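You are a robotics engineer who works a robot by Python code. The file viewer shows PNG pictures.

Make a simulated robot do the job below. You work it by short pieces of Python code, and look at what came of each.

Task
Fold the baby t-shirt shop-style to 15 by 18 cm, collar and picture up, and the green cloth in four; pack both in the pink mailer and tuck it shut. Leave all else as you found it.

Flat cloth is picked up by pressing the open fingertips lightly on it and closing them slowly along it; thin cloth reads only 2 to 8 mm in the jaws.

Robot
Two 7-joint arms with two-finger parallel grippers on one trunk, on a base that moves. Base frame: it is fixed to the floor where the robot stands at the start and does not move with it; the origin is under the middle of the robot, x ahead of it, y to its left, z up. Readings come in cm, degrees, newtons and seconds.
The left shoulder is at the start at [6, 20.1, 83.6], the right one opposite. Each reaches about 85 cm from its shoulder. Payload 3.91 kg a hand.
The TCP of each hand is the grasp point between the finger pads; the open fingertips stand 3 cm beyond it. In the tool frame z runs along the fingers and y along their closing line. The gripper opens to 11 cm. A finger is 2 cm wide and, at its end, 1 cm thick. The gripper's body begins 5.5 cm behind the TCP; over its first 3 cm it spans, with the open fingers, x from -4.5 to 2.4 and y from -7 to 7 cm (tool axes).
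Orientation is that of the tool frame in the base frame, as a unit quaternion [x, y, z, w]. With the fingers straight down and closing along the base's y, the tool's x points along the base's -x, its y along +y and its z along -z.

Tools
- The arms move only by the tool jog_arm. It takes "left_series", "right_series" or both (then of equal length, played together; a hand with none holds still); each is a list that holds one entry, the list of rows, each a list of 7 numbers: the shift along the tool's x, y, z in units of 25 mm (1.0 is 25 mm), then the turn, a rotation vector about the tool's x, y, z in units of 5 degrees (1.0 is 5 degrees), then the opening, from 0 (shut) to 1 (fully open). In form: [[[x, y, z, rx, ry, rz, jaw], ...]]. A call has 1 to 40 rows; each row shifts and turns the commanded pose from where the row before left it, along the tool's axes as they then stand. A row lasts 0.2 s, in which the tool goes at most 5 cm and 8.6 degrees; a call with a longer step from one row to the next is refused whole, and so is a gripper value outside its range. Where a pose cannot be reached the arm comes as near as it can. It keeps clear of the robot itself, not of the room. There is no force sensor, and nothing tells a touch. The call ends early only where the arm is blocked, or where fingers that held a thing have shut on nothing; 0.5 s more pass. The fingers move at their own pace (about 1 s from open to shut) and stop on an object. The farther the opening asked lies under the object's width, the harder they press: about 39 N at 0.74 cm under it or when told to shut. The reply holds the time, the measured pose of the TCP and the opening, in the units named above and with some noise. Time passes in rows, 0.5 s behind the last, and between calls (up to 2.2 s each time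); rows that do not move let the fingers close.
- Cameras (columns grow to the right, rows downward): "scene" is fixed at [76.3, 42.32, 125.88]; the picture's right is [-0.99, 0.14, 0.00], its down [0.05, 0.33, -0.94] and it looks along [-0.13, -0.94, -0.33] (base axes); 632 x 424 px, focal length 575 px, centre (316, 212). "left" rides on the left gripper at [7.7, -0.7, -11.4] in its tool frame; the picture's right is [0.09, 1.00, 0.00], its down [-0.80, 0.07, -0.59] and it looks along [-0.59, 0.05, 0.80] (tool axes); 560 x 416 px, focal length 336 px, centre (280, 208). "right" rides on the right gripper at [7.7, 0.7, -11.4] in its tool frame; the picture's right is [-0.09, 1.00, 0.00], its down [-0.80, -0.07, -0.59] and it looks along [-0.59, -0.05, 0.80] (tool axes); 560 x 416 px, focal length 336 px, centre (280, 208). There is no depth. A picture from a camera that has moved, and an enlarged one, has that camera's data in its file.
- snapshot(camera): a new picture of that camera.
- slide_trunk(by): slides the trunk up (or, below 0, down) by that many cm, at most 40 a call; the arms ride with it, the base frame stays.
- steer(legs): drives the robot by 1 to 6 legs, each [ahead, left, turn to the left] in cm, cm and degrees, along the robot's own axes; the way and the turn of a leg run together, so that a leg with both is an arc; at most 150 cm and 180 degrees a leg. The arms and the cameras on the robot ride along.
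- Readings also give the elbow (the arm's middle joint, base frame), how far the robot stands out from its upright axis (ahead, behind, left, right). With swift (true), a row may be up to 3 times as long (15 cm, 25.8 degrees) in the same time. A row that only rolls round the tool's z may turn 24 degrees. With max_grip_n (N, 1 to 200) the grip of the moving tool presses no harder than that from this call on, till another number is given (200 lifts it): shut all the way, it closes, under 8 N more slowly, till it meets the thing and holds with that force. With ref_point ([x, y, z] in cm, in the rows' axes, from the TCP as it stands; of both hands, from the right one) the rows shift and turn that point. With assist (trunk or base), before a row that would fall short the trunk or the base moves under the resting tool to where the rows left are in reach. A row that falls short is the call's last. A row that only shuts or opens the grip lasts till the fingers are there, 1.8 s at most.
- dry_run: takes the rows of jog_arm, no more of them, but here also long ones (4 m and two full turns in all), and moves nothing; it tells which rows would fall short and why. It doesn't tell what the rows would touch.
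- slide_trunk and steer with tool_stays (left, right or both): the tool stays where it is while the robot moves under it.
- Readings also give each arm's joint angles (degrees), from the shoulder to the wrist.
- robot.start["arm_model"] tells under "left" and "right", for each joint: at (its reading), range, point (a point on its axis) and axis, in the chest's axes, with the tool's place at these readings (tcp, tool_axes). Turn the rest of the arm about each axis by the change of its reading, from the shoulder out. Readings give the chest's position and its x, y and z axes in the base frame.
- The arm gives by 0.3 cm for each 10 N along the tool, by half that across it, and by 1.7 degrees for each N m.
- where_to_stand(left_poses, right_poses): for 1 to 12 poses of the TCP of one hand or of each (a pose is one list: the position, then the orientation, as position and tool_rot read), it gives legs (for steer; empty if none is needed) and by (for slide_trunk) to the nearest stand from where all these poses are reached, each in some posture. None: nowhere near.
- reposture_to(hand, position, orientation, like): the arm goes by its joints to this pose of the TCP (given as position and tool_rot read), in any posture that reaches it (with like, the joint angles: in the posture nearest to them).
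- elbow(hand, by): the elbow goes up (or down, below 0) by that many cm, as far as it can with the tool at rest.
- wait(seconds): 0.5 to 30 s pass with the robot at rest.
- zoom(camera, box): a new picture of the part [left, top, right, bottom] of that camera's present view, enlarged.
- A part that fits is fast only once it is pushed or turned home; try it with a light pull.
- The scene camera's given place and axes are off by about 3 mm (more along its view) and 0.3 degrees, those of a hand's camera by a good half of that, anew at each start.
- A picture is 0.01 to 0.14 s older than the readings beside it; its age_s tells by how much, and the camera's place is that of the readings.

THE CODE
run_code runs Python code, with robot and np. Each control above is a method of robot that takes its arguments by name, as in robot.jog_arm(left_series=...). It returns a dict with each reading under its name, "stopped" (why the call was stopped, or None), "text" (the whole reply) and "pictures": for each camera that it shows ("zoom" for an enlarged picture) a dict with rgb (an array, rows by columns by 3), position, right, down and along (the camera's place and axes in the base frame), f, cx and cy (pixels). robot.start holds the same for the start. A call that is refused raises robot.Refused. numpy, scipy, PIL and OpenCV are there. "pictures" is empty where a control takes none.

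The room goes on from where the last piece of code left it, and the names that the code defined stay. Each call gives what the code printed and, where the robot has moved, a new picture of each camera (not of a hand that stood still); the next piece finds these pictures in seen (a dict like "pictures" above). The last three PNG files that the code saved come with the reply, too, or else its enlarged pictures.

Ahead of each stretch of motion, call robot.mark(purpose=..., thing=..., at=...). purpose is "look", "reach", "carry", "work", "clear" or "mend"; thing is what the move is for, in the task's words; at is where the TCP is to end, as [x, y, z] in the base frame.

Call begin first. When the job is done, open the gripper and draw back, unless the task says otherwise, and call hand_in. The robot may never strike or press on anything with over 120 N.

Request:
begin()

```text
The code runs in /workdir/runs/start0.
time: 0.0
left_position: [44.13, -6.08, 104.11]
left_tool_rot: [0.0, 1.0, 0.0, -0.001]
left_width: 11.0
left_joint angles: [-47.1, 43.9, -4.9, 36.4, -12.1, 113.3, 39.7]
left_elbow: [22.0, 12.4, 112.4]
right_position: [29.83, -36.95, 95.27]
right_tool_rot: [0.0, 1.0, 0.0, -0.001]
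right_width: 11.0
right_joint angles: [10.6, -11.8, -0.3, 96.4, -19.8, 91.3, -12.1]
right_elbow: [-0.8, -30.3, 115.1]
trunk travel left (down, up): [-28.0, 31.0]
robot x, y, heading: [-0.14, 0.16, 0.1]
stands out: [49.0, 29.0, 30.0, 44.0]
chest position: [0.1, -0.09, 83.6]
chest axes: [[1.0, 0.0, -0.0012], [0.0, 1.0, 0.001], [0.0012, -0.001, 1.0]]
at 0 s; pictures: scene, right, left
```

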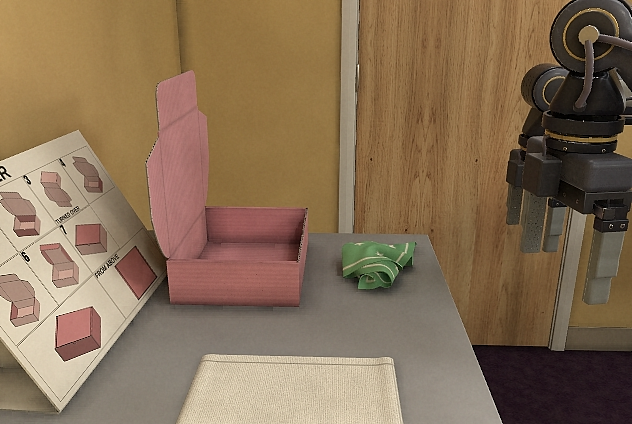

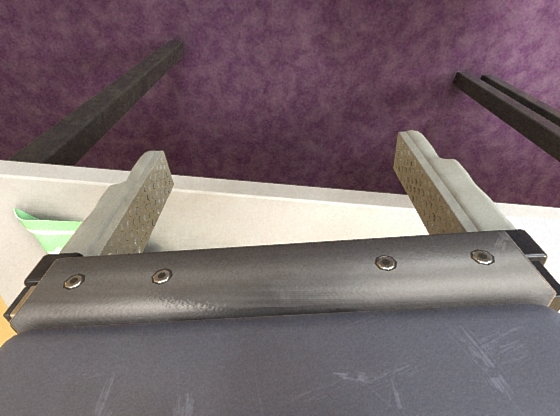

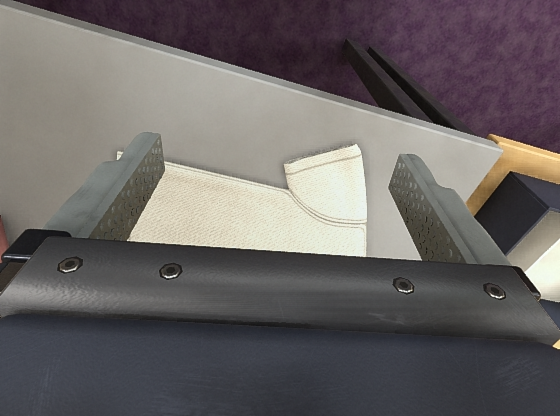

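```python
import numpy as np, json
from PIL import Image
s=robot.start
print({k:(v if k not in('pictures','arm_model','text') else '...') for k,v in s.items()})
print(s['arm_model'])
for c,p in s['pictures'].items():
    print(c,{k:(v if k!='rgb' else v.shape) for k,v in p.items()})
r=robot.zoom(camera='scene',box=[0,110,180,424])
r=robot.zoom(camera='scene',box=[130,60,330,320])
r=robot.zoom(camera='scene',box=[320,220,440,310])
```

```text
{'stopped': None, 'text': '...', 'time': 0.0, 'left_position': [44.13, -6.08, 104.11], 'left_tool_rot': [0.0, 1.0, 0.0, -0.001], 'left_width': 11.0, 'left_joint angles': [-47.1, 43.9, -4.9, 36.4, -12.1, 113.3, 39.7], 'left_elbow': [22.0, 12.4, 112.4], 'right_position': [29.83, -36.95, 95.27], 'right_tool_rot': [0.0, 1.0, 0.0, -0.001], 'right_width': 11.0, 'right_joint angles': [10.6, -11.8, -0.3, 96.4, -19.8, 91.3, -12.1], 'right_elbow': [-0.8, -30.3, 115.1], 'trunk travel left (down, up)': [-28.0, 31.0], 'robot x, y, heading': [-0.14, 0.16, 0.1], 'stands out': [49.0, 29.0, 30.0, 44.0], 'chest position': [0.1, -0.09, 83.6], 'chest axes': [[1.0, 0.0, -0.0012], [0.0, 1.0, 0.001], [0.0012, -0.001, 1.0]], 'pictures': '...', 'arm_model': '...'}
{'left': {'at': [-47.12, 43.92, -4.89, 36.42, -12.05, 113.26, 39.72], 'range': [[-129.0, 129.0], [-84.0, 118.0], [-147.0, 147.0], [2.0, 152.0], [-164.0, 164.0], [-115.0, 115.0], [-172.0, 172.0]], 'point': [[5.91, 14.69, -15.1], [5.9, 20.23, 0.01], [10.67, 17.9, 8.65], [21.81, 12.47, 28.8], [28.87, 6.61, 32.75], [43.85, -5.84, 41.15], [43.86, -5.85, 34.15]], 'axis': [[-0.0012, 0.3439, 0.939], [0.7331, 0.639, -0.2331], [-0.471, 0.2296, -0.8518], [0.6886, 0.6992, -0.1923], [-0.7064, 0.5867, -0.396], [0.6391, 0.7691, -0.0005], [-0.0007, 0.0012, 1.0]], 'slides': [False, False, False, False, False, False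, False], 'tcp': [43.87, -5.86, 20.65], 'tool_axes': [[-1.0, 0.0001, -0.0007], [0.0001, 1.0, -0.0012], [0.0007, -0.0012, -1.0]]}, 'right': {'at': [10.63, -11.79, -0.32, 96.39, -19.76, 91.33, -12.1], 'range': [[-129.0, 129.0], [-84.0, 118.0], [-147.0, 147.0], [2.0, 152.0], [-164.0, 164.0], [-115.0, 115.0], [-172.0, 172.0]], 'point': [[5.91, -14.55, -15.07], [5.9, -20.05, 0.05], [3.85, -23.09, 9.51], [-0.93, -30.17, 31.57], [8.83, -32.27, 31.82], [29.57, -36.72, 32.35], [29.58, -36.73, 25.35]], 'axis': [[0.0012, 0.3419, -0.9397], [0.1841, 0.9236, 0.3363], [-0.2019, -0.2993, 0.9326], [0.1894, 0.9223, 0.337], [0.9774, -0.2098, 0.0249], [0.2099, 0.9777, -0.0011], [0.0015, -0.0015, -1.0]], 'slides': [False, False, False, False, False, False, False], 'tcp': [29.6, -36.75, 11.85], 'tool_axes': [[-1.0, 0.0003, -0.0015], [0.0003, 1.0, -0.0015], [0.0015, -0.0015, -1.0]]}}
scene {'position': array([ 76.3 ,  42.32, 125.88]), 'right': array([-0.9899,  0.1416,  0.    ]), 'down': array([ 0.0465,  0.3252, -0.9445]), 'along': array([-0.1338, -0.935 , -0.3285]), 'f': 575.0, 'cx': 316.0, 'cy': 212.0, 'age_s': 0.027, 'rgb': (424, 632, 3)}
right {'position': array([ 22.13, -36.19, 106.67]), 'right': array([8.870e-02, 9.961e-01, 3.000e-04]), 'down': array([ 0.8018, -0.0717,  0.5933]), 'along': array([ 0.591 , -0.0523, -0.805 ]), 'f': 335.6, 'cx': 280.0, 'cy': 208.0, 'age_s': 0.032, 'rgb': (416, 560, 3)}
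left {'position': array([ 36.5 ,  -6.78, 115.54]), 'right': array([-0.0876,  0.9961,  0.0011]), 'down': array([0.8023, 0.0699, 0.5928]), 'along': array([ 0.5904,  0.0528, -0.8054]), 'f': 335.6, 'cx': 280.0, 'cy': 208.0, 'age_s': 0.027, 'rgb': (416, 560, 3)}
at 0 s; pictures: 002_zoom.png, 003_zoom.png, 004_zoom.png
```

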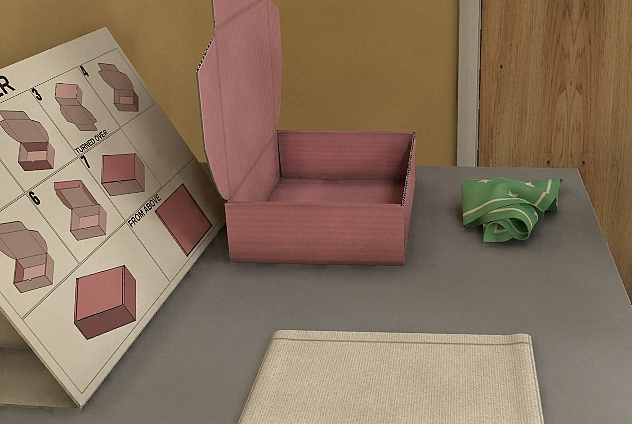

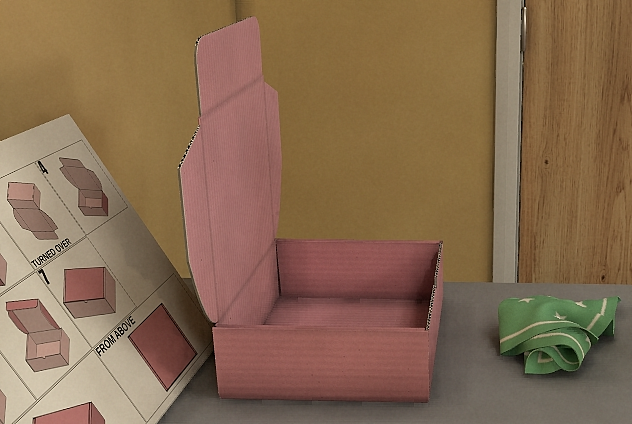

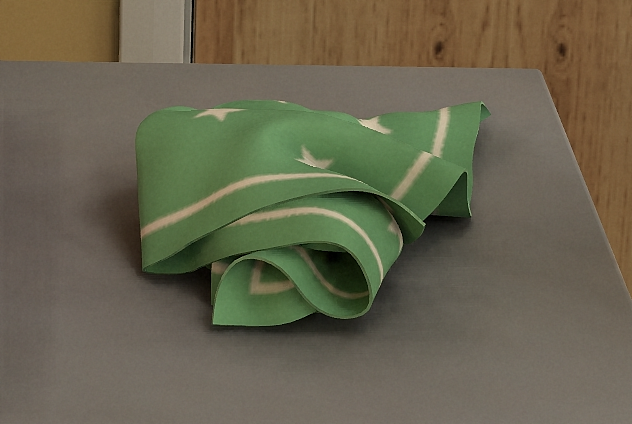

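```python
r=robot.zoom(camera='scene',box=[0,130,165,240])
r=robot.zoom(camera='scene',box=[0,210,165,320])
r=robot.zoom(camera='scene',box=[0,290,165,400])
```

```text
at 0 s; pictures: 005_zoom.png, 006_zoom.png, 007_zoom.png
```

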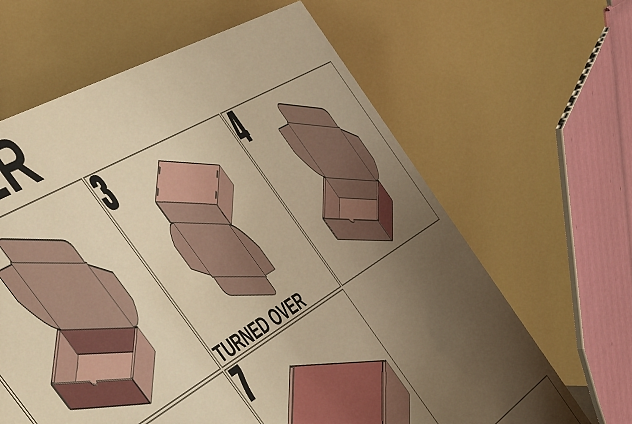

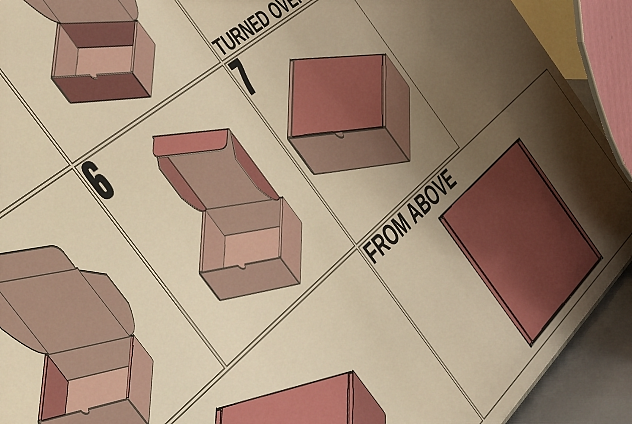

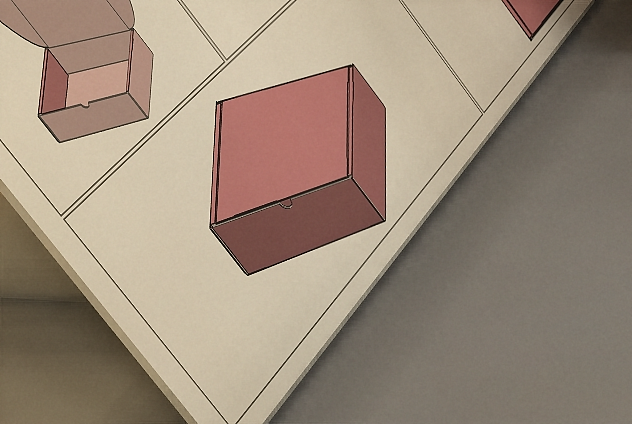

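```python
r=robot.zoom(camera='scene',box=[140,195,320,315])
r=robot.zoom(camera='scene',box=[90,60,270,180])
r=robot.zoom(camera='scene',box=[90,160,270,280])
```

```text
at 0 s; pictures: 008_zoom.png, 009_zoom.png, 010_zoom.png
```

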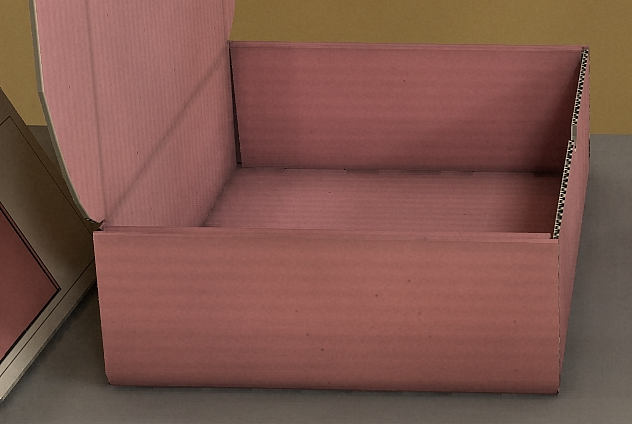

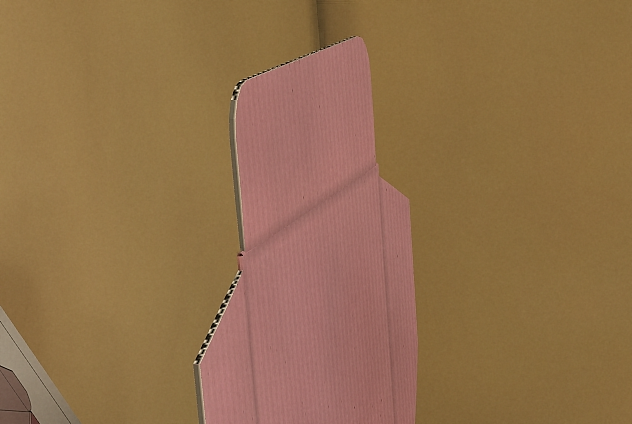

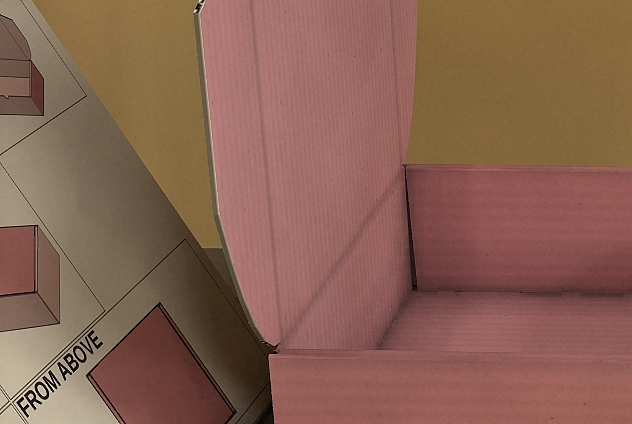

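```python
from scipy.spatial.transform import Rotation as R
import cv2
def ray(p,u,v):
    d=np.array(p['along'])+np.array(p['right'])*(u-p['cx'])/p['f']+np.array(p['down'])*(v-p['cy'])/p['f']
    return np.array(p['position'],float), d/np.linalg.norm(d)
def onz(p,u,v,z):
    o,d=ray(p,u,v); return o+d*(z-o[2])/d[2]
def proj(p,X):
    d=np.array(X,float)-p['position']; a=d@p['along']
    return np.array([p['cx']+p['f']*(d@p['right'])/a, p['cy']+p['f']*(d@p['down'])/a])
def tri(*obs):
    A=np.zeros((3,3));b=np.zeros(3);rs=[]
    for p,u,v in obs:
        o,d=ray(p,u,v);M=np.eye(3)-np.outer(d,d);A+=M;b+=M@o;rs.append((o,M))
    X=np.linalg.solve(A,b)
    return X,[round(float(np.linalg.norm(M@(X-o))),2) for o,M in rs]
def save(p,name,scale=1):
    im=Image.fromarray(p['rgb'])
    if scale!=1: im=im.resize((int(im.width*scale),int(im.height*scale)),Image.LANCZOS)
    im.save(name)
np.set_printoptions(precision=2,suppress=True)
S0=robot.start['pictures']
zl=robot.zoom(camera='left',box=[60,110,220,230])['pictures']['zoom']
zs=robot.zoom(camera='scene',box=[160,280,440,424])['pictures']['zoom']
zr=robot.zoom(camera='right',box=[0,150,160,270])['pictures']['zoom']
for z in(zl,zs,zr):print({k:(v if k!='rgb' else v.shape) for k,v in z.items()})
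```

```text
{'position': array([ 36.5 ,  -6.78, 115.54]), 'right': array([-0.09,  1.  ,  0.  ]), 'down': array([0.8 , 0.07, 0.59]), 'along': array([ 0.59,  0.05, -0.81]), 'f': 1163.5, 'cx': 765.3, 'cy': 339.7, 'age_s': 0.027, 'rgb': (416, 560, 3)}
{'position': array([ 76.3 ,  42.32, 125.88]), 'right': array([-0.99,  0.14,  0.  ]), 'down': array([ 0.05,  0.33, -0.94]), 'along': array([-0.13, -0.94, -0.33]), 'f': 1297.8, 'cx': 352.1, 'cy': -54.5, 'age_s': 0.027, 'rgb': (424, 632, 3)}
{'position': array([ 22.13, -36.19, 106.67]), 'right': array([0.09, 1.  , 0.  ]), 'down': array([ 0.8 , -0.07,  0.59]), 'along': array([ 0.59, -0.05, -0.81]), 'f': 1163.5, 'cx': 970.7, 'cy': 201.1, 'age_s': 0.032, 'rgb': (416, 560, 3)}
at 0 s; pictures: 011_zoom.png, 012_zoom.png, 013_zoom.png
```

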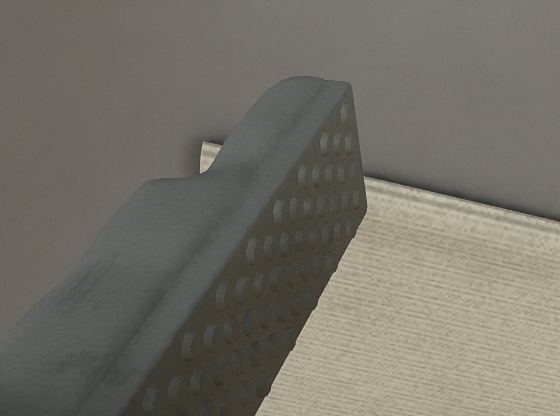

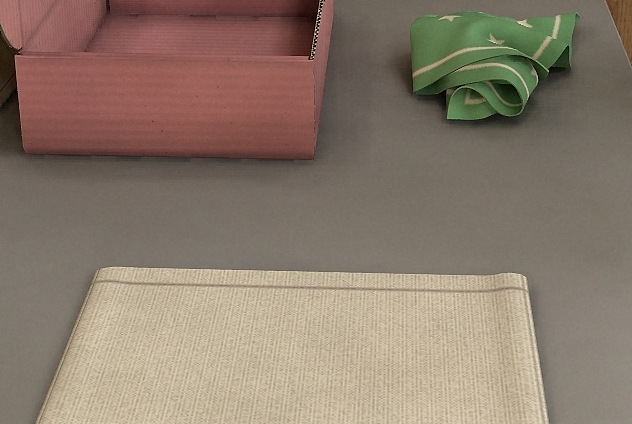

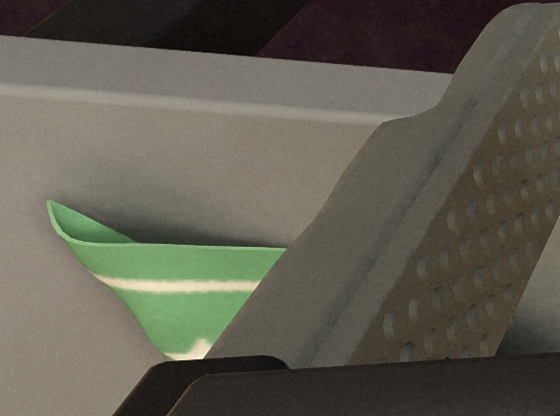

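```python
print(tri((zl,202,142),(zs,527,276)))
sc=S0['scene']
print(tri((zr,49,202),(sc,417,242)))
for z in (74,75,76,77,78):
    print('z',z)
    print(' table far-right corner',onz(sc,428,234,z),' edge',onz(sc,502,423,z))
    print(' left cam table edge',onz(S0['left'],0,3,z),onz(S0['left'],495,148,z))
    print(' right cam table edge',onz(S0['right'],0,173,z),onz(S0['right'],559,217,z))
```

```text
(array([ 55.86, -24.  ,  80.43]), [0.15, 0.15])
(array([ 39.6 , -64.29,  80.35]), [0.45, 0.45])
z 74
 table far-right corner [ 30.08 -85.02  74.  ]  edge [ 42.72 -16.84  74.  ]
 left cam table edge [ 42.66 -35.97  74.  ] [54.33 24.17 74.  ]
 right cam table edge [ 38.46 -69.19  74.  ] [50.55 -4.14 74.  ]
z 75
 table far-right corner [ 30.97 -82.56  75.  ]  edge [ 43.37 -15.7   75.  ]
 left cam table edge [ 42.52 -35.26  75.  ] [53.9  23.42 75.  ]
 right cam table edge [ 37.96 -68.18  75.  ] [49.68 -5.12 75.  ]
z 76
 table far-right corner [ 31.86 -80.11  76.  ]  edge [ 44.02 -14.56  76.  ]
 left cam table edge [ 42.37 -34.56  76.  ] [53.47 22.68 76.  ]
 right cam table edge [ 37.46 -67.17  76.  ] [48.81 -6.1  76.  ]
z 77
 table far-right corner [ 32.76 -77.65  77.  ]  edge [ 44.66 -13.42  77.  ]
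 left cam table edge [ 42.22 -33.86  77.  ] [53.04 21.93 77.  ]
 right cam table edge [ 36.96 -66.16  77.  ] [47.94 -7.08 77.  ]
z 78
 table far-right corner [ 33.65 -75.2   78.  ]  edge [ 45.31 -12.28  78.  ]
 left cam table edge [ 42.07 -33.16  78.  ] [52.61 21.19 78.  ]
 right cam table edge [ 36.46 -65.15  78.  ] [47.07 -8.06 78.  ]
at 0 s; pictures: none, as the robot has not moved
```

```python
for z in (79.5,80):
    print('z',z)
    print(' table far-right corner',onz(sc,428,234,z),' edge',onz(sc,502,423,z),' far edge',onz(sc,310,233,z))
    print(' left cam table edge',onz(S0['left'],0,3,z),onz(S0['left'],495,148,z), 'side', onz(S0['left'],445,235,z))
    print(' right cam table edge',onz(S0['right'],0,173,z),onz(S0['right'],559,217,z))
    print(' box bottom', onz(sc,170,304,z),onz(sc,299,306,z))
    print(' hem', onz(sc,203,355,z),onz(sc,393,358,z), onz(sc,177,423,z),onz(sc,403,423,z))
    print(' card', onz(sc,59,412,z),onz(sc,165,277,z))
    print(' shirt L', [onz(S0['left'],u,v,z) for u,v in [(118,152),(288,189),(284,164),(357,144),(366,222),(366,255)]])
    print(' cloth', [onz(sc,u,v,z) for u,v in [(343,277),(357,290),(387,288),(413,266)]])
```

```text
z 79.5
 table far-right corner [ 34.98 -71.52  79.5 ]  edge [ 46.28 -10.57  79.5 ]  far edge [ 60.74 -75.82  79.5 ]
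 left cam table edge [ 41.85 -32.1   79.5 ] [51.97 20.07 79.5 ] side [65.62 19.31 79.5 ]
 right cam table edge [ 35.71 -63.63  79.5 ] [45.77 -9.54 79.5 ]
 box bottom [ 88.39 -46.54  79.5 ] [ 66.99 -42.78  79.5 ]
 hem [ 82.25 -30.28  79.5 ] [ 55.53 -25.7   79.5 ] [ 84.72 -16.07  79.5 ] [ 57.99 -12.25  79.5 ]
 card [ 99.23 -20.17  79.5 ] [ 90.3  -57.35  79.5 ]
 shirt L [array([ 56.37, -24.29,  79.5 ]), array([59.82, -3.66, 79.5 ]), array([56.26, -4.51, 79.5 ]), array([52.88,  3.74, 79.5 ]), array([64.27,  7.58, 79.5 ]), array([70.45,  9.08, 79.5 ])]
 cloth [array([ 57.65, -52.68,  79.5 ]), array([ 56.18, -47.14,  79.5 ]), array([ 50.73, -47.15,  79.5 ]), array([ 43.35, -55.57,  79.5 ])]
z 80
 table far-right corner [ 35.43 -70.29  80.  ]  edge [ 46.6 -10.   80. ]  far edge [ 60.91 -74.54  80.  ]
 left cam table edge [ 41.77 -31.75  80.  ] [51.75 19.7  80.  ] side [65.22 18.95 80.  ]
 right cam table edge [ 35.46 -63.13  80.  ] [ 45.33 -10.03  80.  ]
 box bottom [ 88.26 -45.58  80.  ] [ 67.09 -41.86  80.  ]
 hem [ 82.19 -29.5   80.  ] [ 55.75 -24.96  80.  ] [ 84.63 -15.44  80.  ] [ 58.19 -11.66  80.  ]
 card [ 98.98 -19.49  80.  ] [ 90.15 -56.28  80.  ]
 shirt L [array([ 56.09, -24.05,  80.  ]), array([59.5, -3.7, 80. ]), array([55.98, -4.55, 80.  ]), array([52.65,  3.59, 80.  ]), array([63.89,  7.38, 80.  ]), array([69.98,  8.86, 80.  ])]
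 cloth [array([ 57.85, -51.66,  80.  ]), array([ 56.4 , -46.18,  80.  ]), array([ 51.01, -46.19,  80.  ]), array([ 43.7 , -54.52,  80.  ])]
at 0 s; pictures: none, as the robot has not moved
```

```python
robot.mark(purpose="reach",thing="baby t-shirt",at=[44.1,-6.1,126.1])
r=robot.slide_trunk(by=22)
print(r['text'])
P1={c:robot.snapshot(camera=c)['pictures'][c] for c in('left','right','scene')}
```

```text
time: 3.2
left_position: [44.17, -6.11, 126.06]
left_tool_rot: [0.0, 1.0, 0.001, -0.002]
left_width: 11.0
left_joint angles: [-47.1, 44.0, -4.8, 36.4, -12.1, 113.3, 39.8]
left_elbow: [22.0, 12.3, 134.4]
right_position: [29.89, -36.99, 117.18]
right_tool_rot: [0.0, 1.0, 0.001, -0.001]
right_width: 11.0
right_joint angles: [10.5, -11.7, -0.5, 96.4, -19.8, 91.3, -12.1]
right_elbow: [-0.7, -30.3, 137.1]
trunk travel left (down, up): [-50.0, 9.0]
robot x, y, heading: [-0.14, 0.16, 0.1]
stands out: [50.0, 29.0, 30.0, 44.0]
chest position: [0.14, -0.11, 105.6]
chest axes: [[1.0, 0.0, -0.0013], [0.0, 1.0, 0.0011], [0.0013, -0.0011, 1.0]]
at 3 s; pictures: scene, right, left
```

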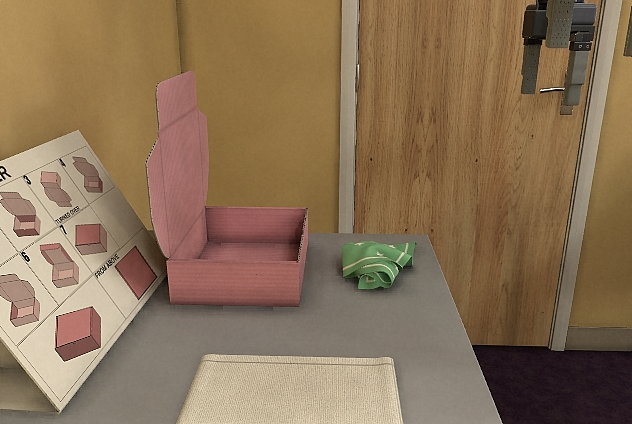

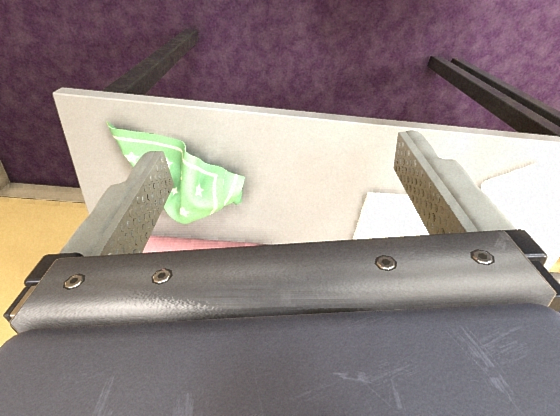

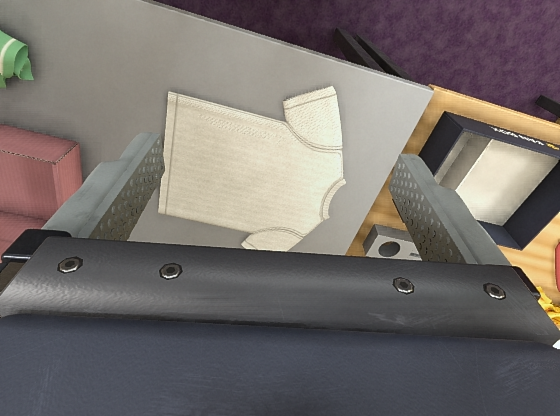

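```python
zl1=robot.zoom(camera='left',box=[140,70,380,250])['pictures']['zoom']
zl2=robot.zoom(camera='left',box=[240,150,380,255])['pictures']['zoom']
zr1=robot.zoom(camera='right',box=[90,110,270,245])['pictures']['zoom']
```

```text
at 3 s; pictures: 019_zoom.png, 020_zoom.png, 021_zoom.png
```

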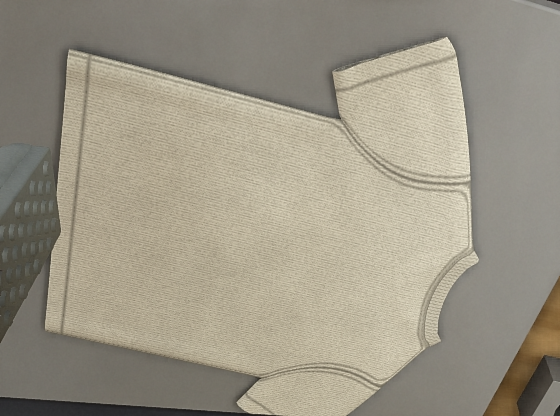

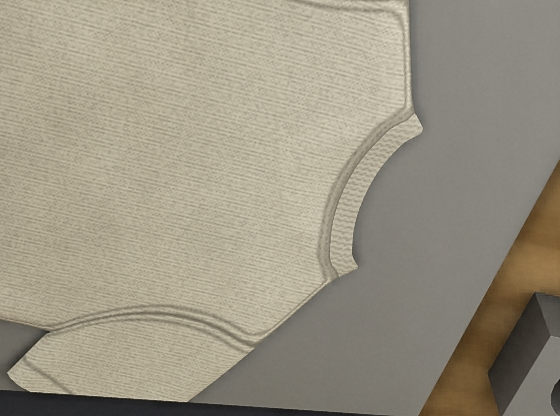

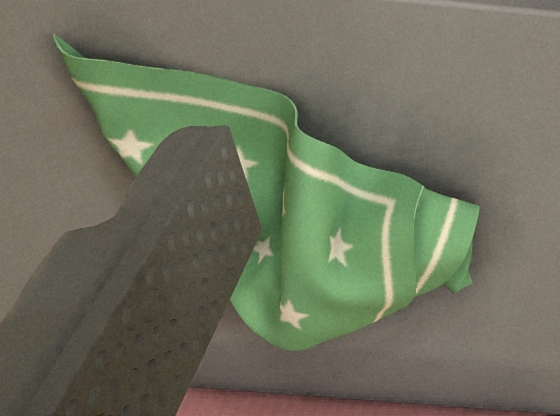

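```python
print('hem near',tri((zl,202,142),(zs,527,276),(zl1,69,49)))
print('hem far',tri((zs,101,268),(zl1,45,329)))
print('table corner',tri((sc,428,234),(P1['right'],54,94)))
print('table left corner',tri((S0['left'],496,149),(P1['left'],431,91)))
print('cloth tip',tri((zr,49,202),(sc,417,242),(zr1,54,34)))
ZT=80.0
for p,pts in((P1['right'],[(54,94),(559,143)]),(P1['left'],[(150,2),(431,91),(345,254)])):
    print([onz(p,u,v,ZT) for u,v in pts])
TH=np.radians(-10.3)
C0=np.array([35.43,-70.29,0])
EA=np.array([np.cos(TH),np.sin(TH),0]);EB=np.array([-np.sin(TH),np.cos(TH),0]);EZ=np.array([0,0,1.])
RT=np.stack([EA,EB,EZ],1)
def T2B(t): return C0+RT@(np.array(t,float)+[0,0,ZT])
def B2T(X): return RT.T@(np.array(X,float)-C0)-[0,0,ZT]
def ont(p,u,v,h=0): return B2T(onz(p,u,v,ZT+h))
from PIL import ImageDraw
def topview(p,a0,a1,b0,b1,h=0,s=12,name=None,grid=5):
    # picture up = away from the robot, picture left = robot's left
    W=int((b1-b0)*s);H=int((a1-a0)*s)
    bb,aa=np.meshgrid(b1-(np.arange(W)+.5)/s,a1-(np.arange(H)+.5)/s)
    X=C0+aa[...,None]*EA+bb[...,None]*EB+(ZT+h)*EZ
    d=X-p['position'];al=d@p['along']
    u=p['cx']+p['f']*(d@p['right'])/al;v=p['cy']+p['f']*(d@p['down'])/al
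    u[al<=0]=-10
    im=cv2.remap(np.ascontiguousarray(p['rgb']),(u-.5).astype('f4'),(v-.5).astype('f4'),cv2.INTER_CUBIC)
    im=Image.fromarray(im);dr=ImageDraw.Draw(im,'RGBA')
    if grid:
        for a in np.arange(np.ceil(a0/grid)*grid,a1,grid):
            y=(a1-a)*s;dr.line([(0,y),(W,y)],fill=(0,0,255,70));dr.text((2,y),f'{a:g}',fill=(255,255,0,255))
        for b in np.arange(np.ceil(b0/grid)*grid,b1,grid):
            x=(b1-b)*s;dr.line([(x,0),(x,H)],fill=(0,0,255,70));dr.text((x+2,H-12),f'{b:g}',fill=(255,255,0,255))
    if name: im.save(name)
    return im
topview(zl1,-2,52,42,96,h=0.4,s=14,name='t1.png')
topview(P1['left'],-5,65,0,130,h=0,s=7,name='t2.png')
topview(sc,-5,75,-5,70,h=0,s=9,name='t3.png')
for n,(u,v) in dict(hemN=(69,49),hemF=(45,329),pitN=(340,120),cuffN1=(333,72),cuffN2=(448,38),shN=(471,182),neckN=(473,250),colN=(479,260),colF=(440,342),neckF=(425,348),shF=(385,383),pitF=(262,377),cuffF1=(237,404),neckmid=(442,298)).items(): print(n,ont(zl1,u,v,0.4))
```

```text
hem near (array([ 55.8 , -23.9 ,  80.46]), [0.08, 0.23, 0.15])
hem far (array([ 81.84, -28.8 ,  80.38]), [0.08, 0.08])
table corner (array([ 35.02, -70.43,  79.66]), [0.4, 0.4])
table left corner (array([52.33, 20.87, 78.73]), [0.09, 0.09])
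cloth tip (array([ 39.43, -64.05,  80.34]), [0.26, 0.66, 0.41])
[array([ 34.59, -69.87,  80.  ]), array([49.04,  5.54, 80.  ])]
[array([ 42.99, -25.26,  80.  ]), array([51.92, 20.32, 80.  ]), array([90.75, 13.51, 80.  ])]
hemN [11.63 49.37  0.4 ]
hemF [38.13 49.16  0.4 ]
pitN [11.62 69.85  0.4 ]
cuffN1 [ 8.18 68.33  0.4 ]
cuffN2 [ 3.61 75.67  0.4 ]
shN [13.85 81.52  0.4 ]
neckN [19.8  84.06  0.4 ]
colN [20.61 84.94  0.4 ]
colF [29.97 84.82  0.4 ]
neckF [31.02 83.71  0.4 ]
shF [36.15 81.42  0.4 ]
pitF [38.54 69.71  0.4 ]
cuffF1 [42.64 68.08  0.4 ]
neckmid [25.22 83.25  0.4 ]
at 3 s; pictures: t1.png, t2.png, t3.png
```

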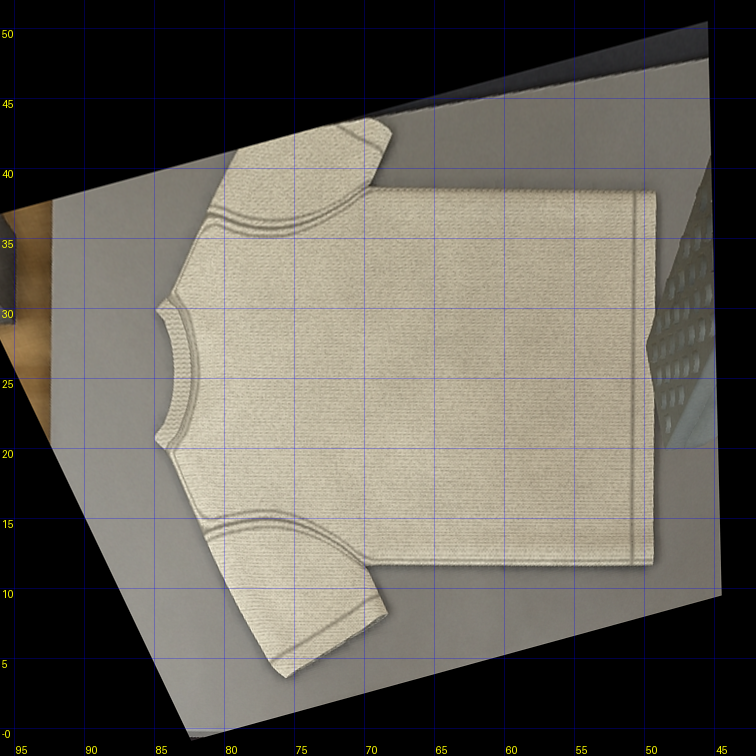

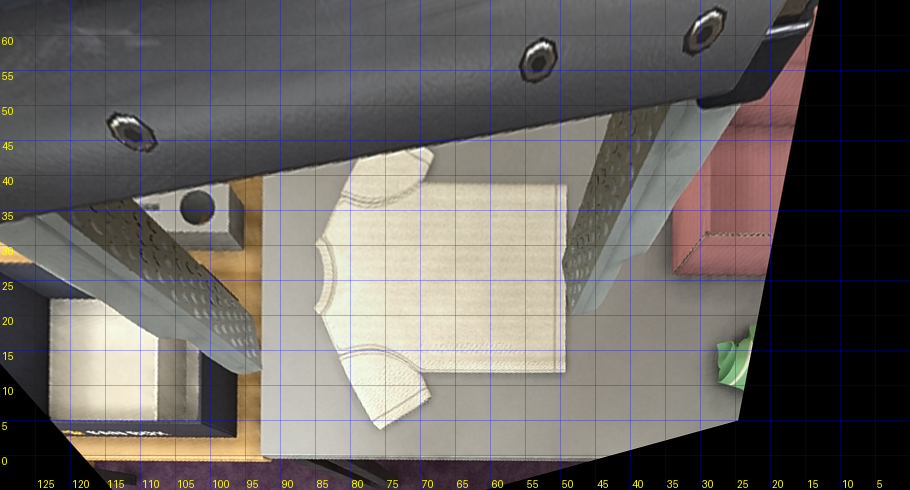

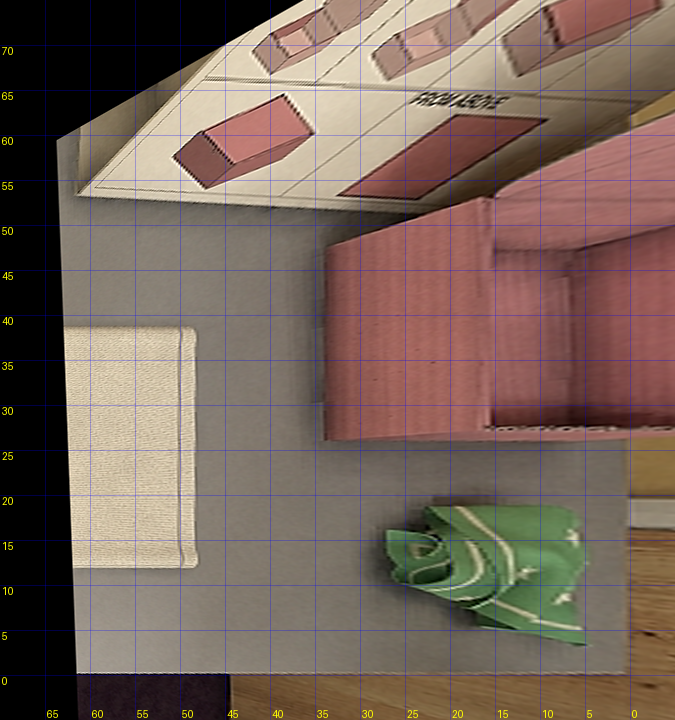

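```python
robot.zoom(camera='scene',box=[335,335,425,395])
robot.zoom(camera='left',box=[270,75,355,140])
robot.zoom(camera='left',box=[300,0,560,195])
RD=np.array([[-1,0,0],[0,1,0],[0,0,-1.]])
def rot(ax,deg): return R.from_rotvec(np.array(ax,float)/np.linalg.norm(ax)*np.radians(deg)).as_matrix()
def ori(yaw=0,pitch=0,roll=0):
    # table frame. yaw about up first; then pitch>0: fingers point away from robot (+a); roll>0: fingers point to the left (+b)
    return rot([1,0,0],roll)@rot([0,1,0],-pitch)@rot([0,0,1],yaw)@RD
def pose(t,O): return list(np.round(T2B(t),2))+list(np.round(R.from_matrix(RT@O).as_quat(),4))
print(ori(0,30,0)[:,2],ori(0,0,30)[:,2])
for a in (30,38,45,50,55,60,70):
    try:
        w=robot.where_to_stand(left_poses=[[float(x) for x in pose([a,76,3],ori())]],right_poses=[[float(x) for x in pose([a-7,51,3],ori())]])
        print(a,w['text'])
    except Exception as e: print(a,e)
```

```text
[ 0.5   0.   -0.87] [ 0.    0.5  -0.87]
30 legs: [[22.5, -7.5, 0.0]]
by: 0.0
38 legs: [[37.5, -15.0, 0.0]]
by: -20.0
45 legs: [[37.5, -22.5, 0.0], [0.0, 0.0, -15.0]]
by: -20.0
50 legs: [[37.5, -15.0, 0.0], [0.0, 0.0, -30.0]]
by: -20.0
55 legs: [[37.5, -22.5, 0.0], [0.0, 0.0, -15.0]]
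by: -20.0
60 legs: None
by: None
70 legs: None
by: None
at 3 s; pictures: scene, 022_zoom.png, 023_zoom.png, 024_zoom.png
```

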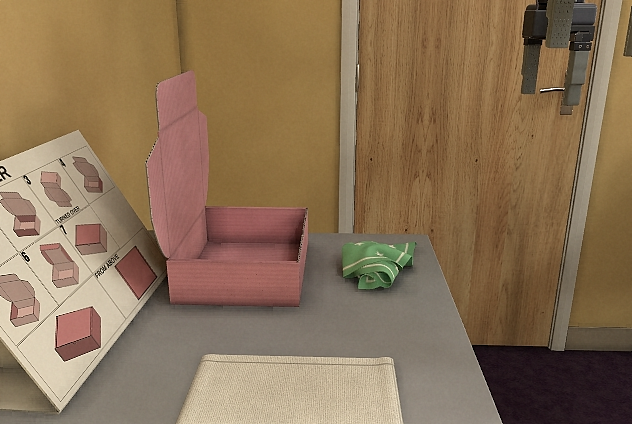

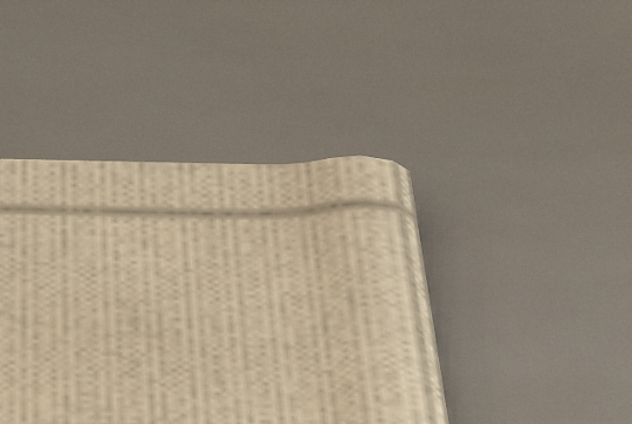

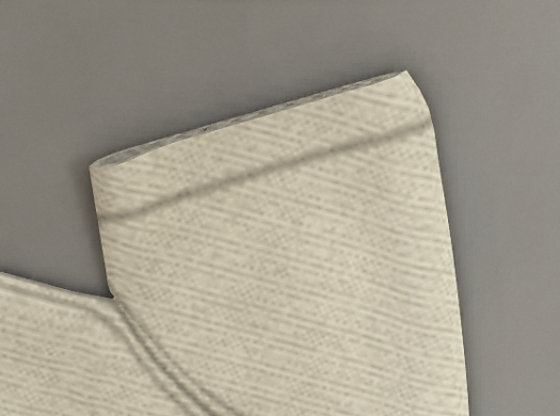

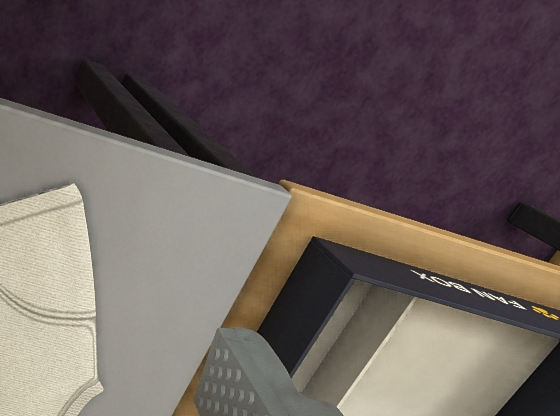

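```python
AM=robot.start['arm_model']
def mk(h):
    m=AM[h];ax=np.array(m['axis']);ax/=np.linalg.norm(ax,axis=1)[:,None]
    Rt=np.array(m['tool_axes']).T;U,_,V=np.linalg.svd(Rt)
    return dict(q0=np.array(m['at']),lim=np.array(m['range']),pt=np.array(m['point']),ax=ax,tcp=np.array(m['tcp']),Rt=U@V)
KM={h:mk(h) for h in('left','right')}
def rod(a,t):
    K=np.array([[0,-a[2],a[1]],[a[2],0,-a[0]],[-a[1],a[0],0]]);return np.eye(3)+np.sin(t)*K+(1-np.cos(t))*K@K
def fk(h,q):
    m=KM[h];Rr=np.eye(3);t=np.zeros(3);pts=[];axs=[]
    for i in range(7):
        pts.append(Rr@m['pt'][i]+t);axs.append(Rr@m['ax'][i])
        Ri=rod(m['ax'][i],np.radians(q[i]-m['q0'][i]));t=t+Rr@(m['pt'][i]-Ri@m['pt'][i]);Rr=Rr@Ri
    return Rr@m['tcp']+t,Rr@m['Rt'],np.array(pts),np.array(axs)
def ik(h,p,O,q,it=80,mar=3):
    q=np.array(q,float);lim=KM[h]['lim']+[mar,-mar]
    for k in range(it):
        x,Rr,pts,axs=fk(h,q)
        e=np.r_[p-x,20*R.from_matrix(O@Rr.T).as_rotvec()]
        if np.linalg.norm(e)<0.02:break
        J=np.vstack([np.cross(axs,x-pts).T,20*axs.T])
        free=np.ones(7,bool)
        for _ in range(3):
            Jf=J*free;dq=Jf.T@np.linalg.solve(Jf@Jf.T+4*np.eye(6),e)
            bad=((q<=lim[:,0]+1e-6)&(dq<0))|((q>=lim[:,1]-1e-6)&(dq>0))
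            if not bad.any():break
            free&=~bad
        dq=np.degrees(dq);dq*=min(1,15/max(1e-9,np.abs(dq).max()));q=np.clip(q+dq,lim[:,0],lim[:,1])
    return q,float(np.linalg.norm(e))
for h in('left','right'):
    p=KM[h]['pt'];print(h,np.linalg.norm(p[3]-p[1]),np.linalg.norm(p[5]-p[3]))
    for q4 in(2,10,20,30):
        q=KM[h]['q0'].copy();q[3]=q4;x,_,pts,_=fk(h,q);print(q4,np.linalg.norm(pts[5]-pts[1]))
# reach of a vertical tool, chest 25.6 above the table
for pitch in(-30,-15,0,15,30,45):
    q=np.array([-10,60,0,60,0,60,0.]);best=None
    for d in range(30,90):
        O=ori(0,pitch);tip=np.array([d,15,-25.6]);q,e=ik('left',tip-3*O[:,2],O,q)
        if e<0.1:best=(d,q.round())
    print(pitch,best)
print(B2T([0,0,80]))
r=robot.dry_run(left_series=[[[-20/2.5,15/2.5,43/2.5,0,0,0,1],[-4/2.5,0,0,0,0,0,1],[-4/2.5,0,0,0,0,0,1],[-4/2.5,0,0,0,0,0,1]]]);print(r['text'])
```

```text
left 33.796594502996896 31.201605727910867
2 64.98808889276106
10 64.75012711453456
20 64.01006712247064
30 62.783679204229145
right 33.80197775278837 31.205142204450855
2 64.99720805171091
10 64.76001027072236
20 64.02083804061104
30 62.79525689733602
-30 (58, array([ -4.,  88., -11.,  17.,  -6., 106.,   6.]))
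-15 (64, array([ -5.,  87., -12.,  15.,  -7.,  95.,   6.]))
0 (70, array([ -5.,  86., -12.,  16.,  -8.,  80.,   6.]))
15 (76, array([ -5.,  86., -12.,  17., -10.,  64.,   7.]))
30 (82, array([ -4.,  91., -13.,  10., -10.,  50.,   7.]))
45 (86, array([ -8.,  94., -53.,  17.,  35.,  30.,  -0.]))
[-47.43  62.82   0.  ]
left hand would fall short: row 3, 4 (row 3: joint 4 at its end (1 is at the shoulder); short by 2.0 cm and 0.0 degrees; no clear posture reaches the last pose from here; it does with the base 20.0 cm ahead and 0.0 to the left; with assist the robot looks for a place from which the rows are in reach)
at 3 s; pictures: scene
```

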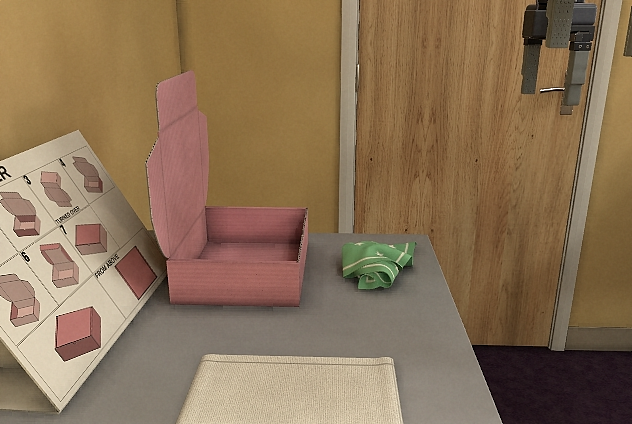

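```python
print('left leg foot',[B2T(onz(P1['left'],u,v,0)) for u,v in((337,29),(344,27),(335,36))],[B2T(onz(P1['right'],u,v,0)) for u,v in((428,66),(433,56),(187,27),(198,30),(197,40))])
ST={}
def upd(r):
    for k,v in r.items():
        if k not in('pictures','text'): ST[k]=v
    return r
upd(robot.wait(seconds=0.5)) if False else None
ST['robot x, y, heading']=[-0.14,0.16,0.1]
def leg_to(a,b,hd=0):
    x,y,h=ST['robot x, y, heading'];X=T2B([a,b,0]);h=np.radians(h)
    d=np.array([[np.cos(h),np.sin(h)],[-np.sin(h),np.cos(h)]])@(X[:2]-[x,y]);th=TH+np.radians(hd)-h
    V=np.eye(2) if abs(th)<1e-4 else np.array([[np.sin(th),-(1-np.cos(th))],[1-np.cos(th),np.sin(th)]])/th
    v=np.linalg.solve(V,d);return [float(v[0]),float(v[1]),float(np.degrees(th))]
lg=leg_to(-32,53);print(lg)
robot.mark(purpose="reach",thing="baby t-shirt",at=[float(x) for x in T2B([12,50.5,3])])
r=upd(robot.steer(legs=[lg]));print(r['text'])
x,y,h=ST['robot x, y, heading'];print(B2T([x,y,ZT]))
```

```text
left leg foot [array([  3.35,  88.25, -80.  ]), array([  2.06,  90.47, -80.  ]), array([  5.7 ,  88.37, -80.  ])] [array([  6.42,  87.58, -80.  ]), array([  2.97,  88.17, -80.  ]), array([  1.62,   1.42, -80.  ]), array([  2.2,   5.1, -80. ]), array([  5.37,   4.59, -80.  ])]
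[14.6471093120969, -11.342572000926197, -10.4]
time: 4.8
left_position: [55.61, -26.27, 126.26]
left_tool_rot: [0.089, 0.996, 0.0, 0.0]
left_width: 11.0
left_joint angles: [-47.2, 43.6, -4.8, 36.7, -12.1, 113.3, 39.8]
left_elbow: [37.1, -4.3, 134.5]
right_position: [36.12, -54.13, 117.39]
right_tool_rot: [0.088, 0.996, 0.0, 0.0]
right_width: 11.0
right_joint angles: [10.4, -12.0, -0.3, 96.5, -19.8, 91.5, -12.0]
right_elbow: [7.2, -42.3, 137.1]
trunk travel left (down, up): [-50.0, 9.0]
robot x, y, heading: [13.52, -13.05, -10.1]
stands out: [49.0, 29.0, 30.0, 44.0]
chest position: [13.46, -12.73, 105.6]
chest axes: [[0.9843, -0.1766, -0.0004], [0.1766, 0.9843, 0.0002], [0.0003, -0.0003, 1.0]]
[-31.79  52.4    0.  ]
at 5 s; pictures: scene, right, left
```

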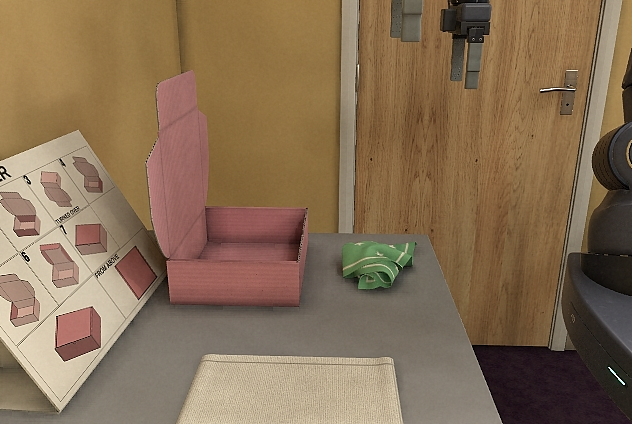

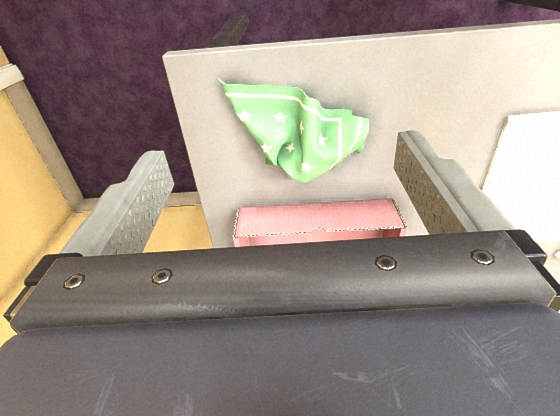

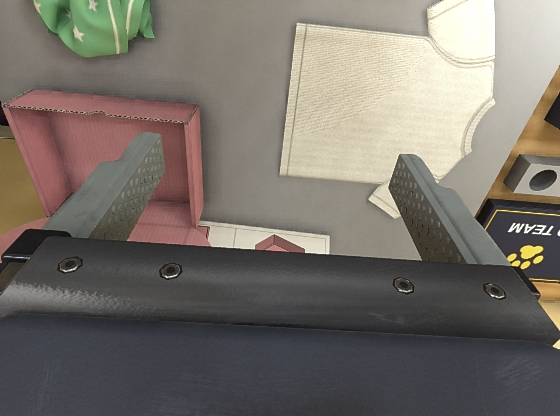

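```python
P2={c:seen[c] for c in('left','right','scene')}
def onplane(p,u,v,axis,val):
    o,d=ray(p,u,v);o=B2T(o);d=RT.T@d;return o+d*(val-o[axis])/d[axis]
for u,v in((568,255),(563,310),(580,355),(631,415),(590,220)):
    print((u,v),[onplane(sc,u,v,1,b) for b in(42,52,62)])
z2b=robot.zoom(camera='left',box=[0,75,240,255])['pictures']['zoom']
z2s=robot.zoom(camera='left',box=[260,0,540,225])['pictures']['zoom']
z2r=robot.zoom(camera='right',box=[200,65,440,245])['pictures']['zoom']
```

```text
(568, 255) [array([-12.72,  42.  ,  13.42]), array([-8.41, 52.  , 17.69]), array([-4.1 , 62.  , 21.95])]
(563, 310) [array([-13.24,  42.  ,   4.68]), array([-8.86, 52.  , 10.09]), array([-4.49, 62.  , 15.51])]
(580, 355) [array([-16.81,  42.  ,  -2.87]), array([-11.97,  52.  ,   3.54]), array([-7.12, 62.  ,  9.94])]
(631, 415) [array([-26.22,  42.  , -13.48]), array([-20.14,  52.  ,  -5.68]), array([-14.05,  62.  ,   2.12])]
(590, 220) [array([-14.97,  42.  ,  18.72]), array([-10.36,  52.  ,  22.29]), array([-5.76, 62.  , 25.86])]
at 5 s; pictures: 037_zoom.png, 038_zoom.png, 039_zoom.png
```

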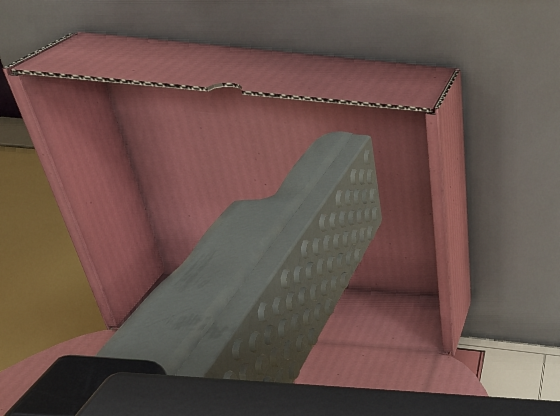

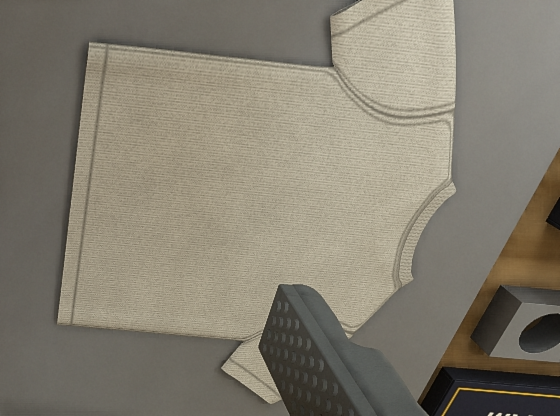

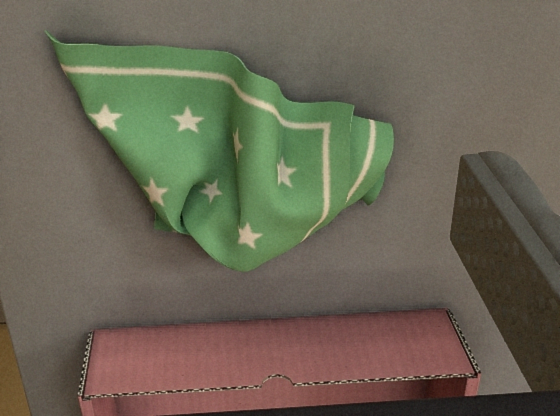

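```python
def trit(*o):
    X,e=tri(*o);return B2T(X),e
zb=robot.zoom(camera='scene',box=[140,195,320,315])['pictures']['zoom']
zlid=robot.zoom(camera='scene',box=[90,60,270,180])['pictures']['zoom']
print('front-left top',trit((z2b,436,112),(zb,556,238),(z2r,481,376)))
print('front-right top',trit((z2b,4,69),(zb,588,48),(z2r,80,399)))
print('front-left bottom',trit((z2b,460,69),(zb,558,393),(z2r,449,310)))
print('front-right bottom',trit((z2b,77,33),(z2r,92,331)))
print('back-left top',trit((z2b,455,354),(zb,94,232)))
print('back-right top',trit((z2b,110,329),(zb,231,41)))
print('back-left bottom',trit((z2b,470,312),(zb,108,384)))
print('inner left wall top front',ont(z2b,426,113,8.7),'inner right',ont(z2b,16,73,8.7))
print('hemN',trit((z2s,89,43),(zl1,69,49),(zs,527,276),(zl,202,142)))
print('hemF',trit((z2s,57,323),(zl1,45,329),(zs,101,268)))
print('colN',trit((z2s,456,191),(zl1,479,260)),'colF',trit((z2s,413,280),(zl1,440,342)))
print('cuffF1',trit((z2s,222,368),(zl1,237,404)),'pitN',trit((z2s,333,68),(zl1,340,120)))
print('cuffF2',ont(z2s,270,403,0.3))
for n,(u,v) in dict(tuckL=(236,84),tuckR=(360,37),creaseL=(241,254),creaseR=(378,164),flapL=(196,362),flapR=(409,200)).items(): print(n,[onplane(zlid,u,v,0,a) for a in(46.5,47.5,48.5)])
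topview(z2s,-2,52,42,96,h=0.3,s=14,name='t1.png')
topview(z2r,-2,26,0,32,h=1,s=22,name='t2.png')
```

```text
front-left top (array([25.96, 33.89,  7.87]), [0.02, 0.15, 0.14])
front-right top (array([25.84,  5.94,  7.56]), [0.2, 0.23, 0.11])
front-left bottom (array([25.92, 33.89, -0.09]), [0.13, 0.19, 0.08])
front-right bottom (array([25.61,  6.12, -0.19]), [0.07, 0.07])
back-left top (array([47.29, 33.97,  7.9 ]), [0.09, 0.09])
back-right top (array([47.14,  6.09,  7.82]), [0.03, 0.03])
back-left bottom (array([47.76, 33.92,  0.43]), [0.51, 0.51])
inner left wall top front [25.72 33.44  8.7 ] inner right [25.37  7.46  8.7 ]
hemN (array([11.73, 49.34,  0.51]), [0.07, 0.13, 0.25, 0.09])
hemF (array([38.25, 49.14,  0.4 ]), [0.04, 0.09, 0.06])
colN (array([20.8 , 85.09,  0.12]), [0.05, 0.05]) colF (array([29.91, 84.79,  0.5 ]), [0.01, 0.01])
cuffF1 (array([42.22, 68.02,  0.82]), [0.03, 0.03]) pitN (array([11.71, 69.9 ,  0.25]), [0.05, 0.05])
cuffF2 [46.94 75.05  0.3 ]
tuckL [array([46.5 , 33.45, 36.  ]), array([47.5 , 30.25, 35.63]), array([48.5 , 27.05, 35.25])]
tuckR [array([46.5 , 11.99, 35.91]), array([47.5 ,  7.97, 35.54]), array([48.5 ,  3.96, 35.16])]
creaseL [array([46.5 , 34.84, 29.13]), array([47.5 , 31.69, 28.49]), array([48.5 , 28.53, 27.86])]
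creaseR [array([46.5 ,  9.97, 29.07]), array([47.5 ,  5.88, 28.43]), array([48.5 ,  1.79, 27.8 ])]
flapL [array([46.5 , 41.71, 26.2 ]), array([47.5 , 38.82, 25.45]), array([48.5 , 35.93, 24.71])]
flapR [array([46.5 ,  3.2 , 25.97]), array([47.5 , -1.15, 25.21]), array([48.5 , -5.5 , 24.46])]
at 5 s; pictures: t1.png, t2.png
```

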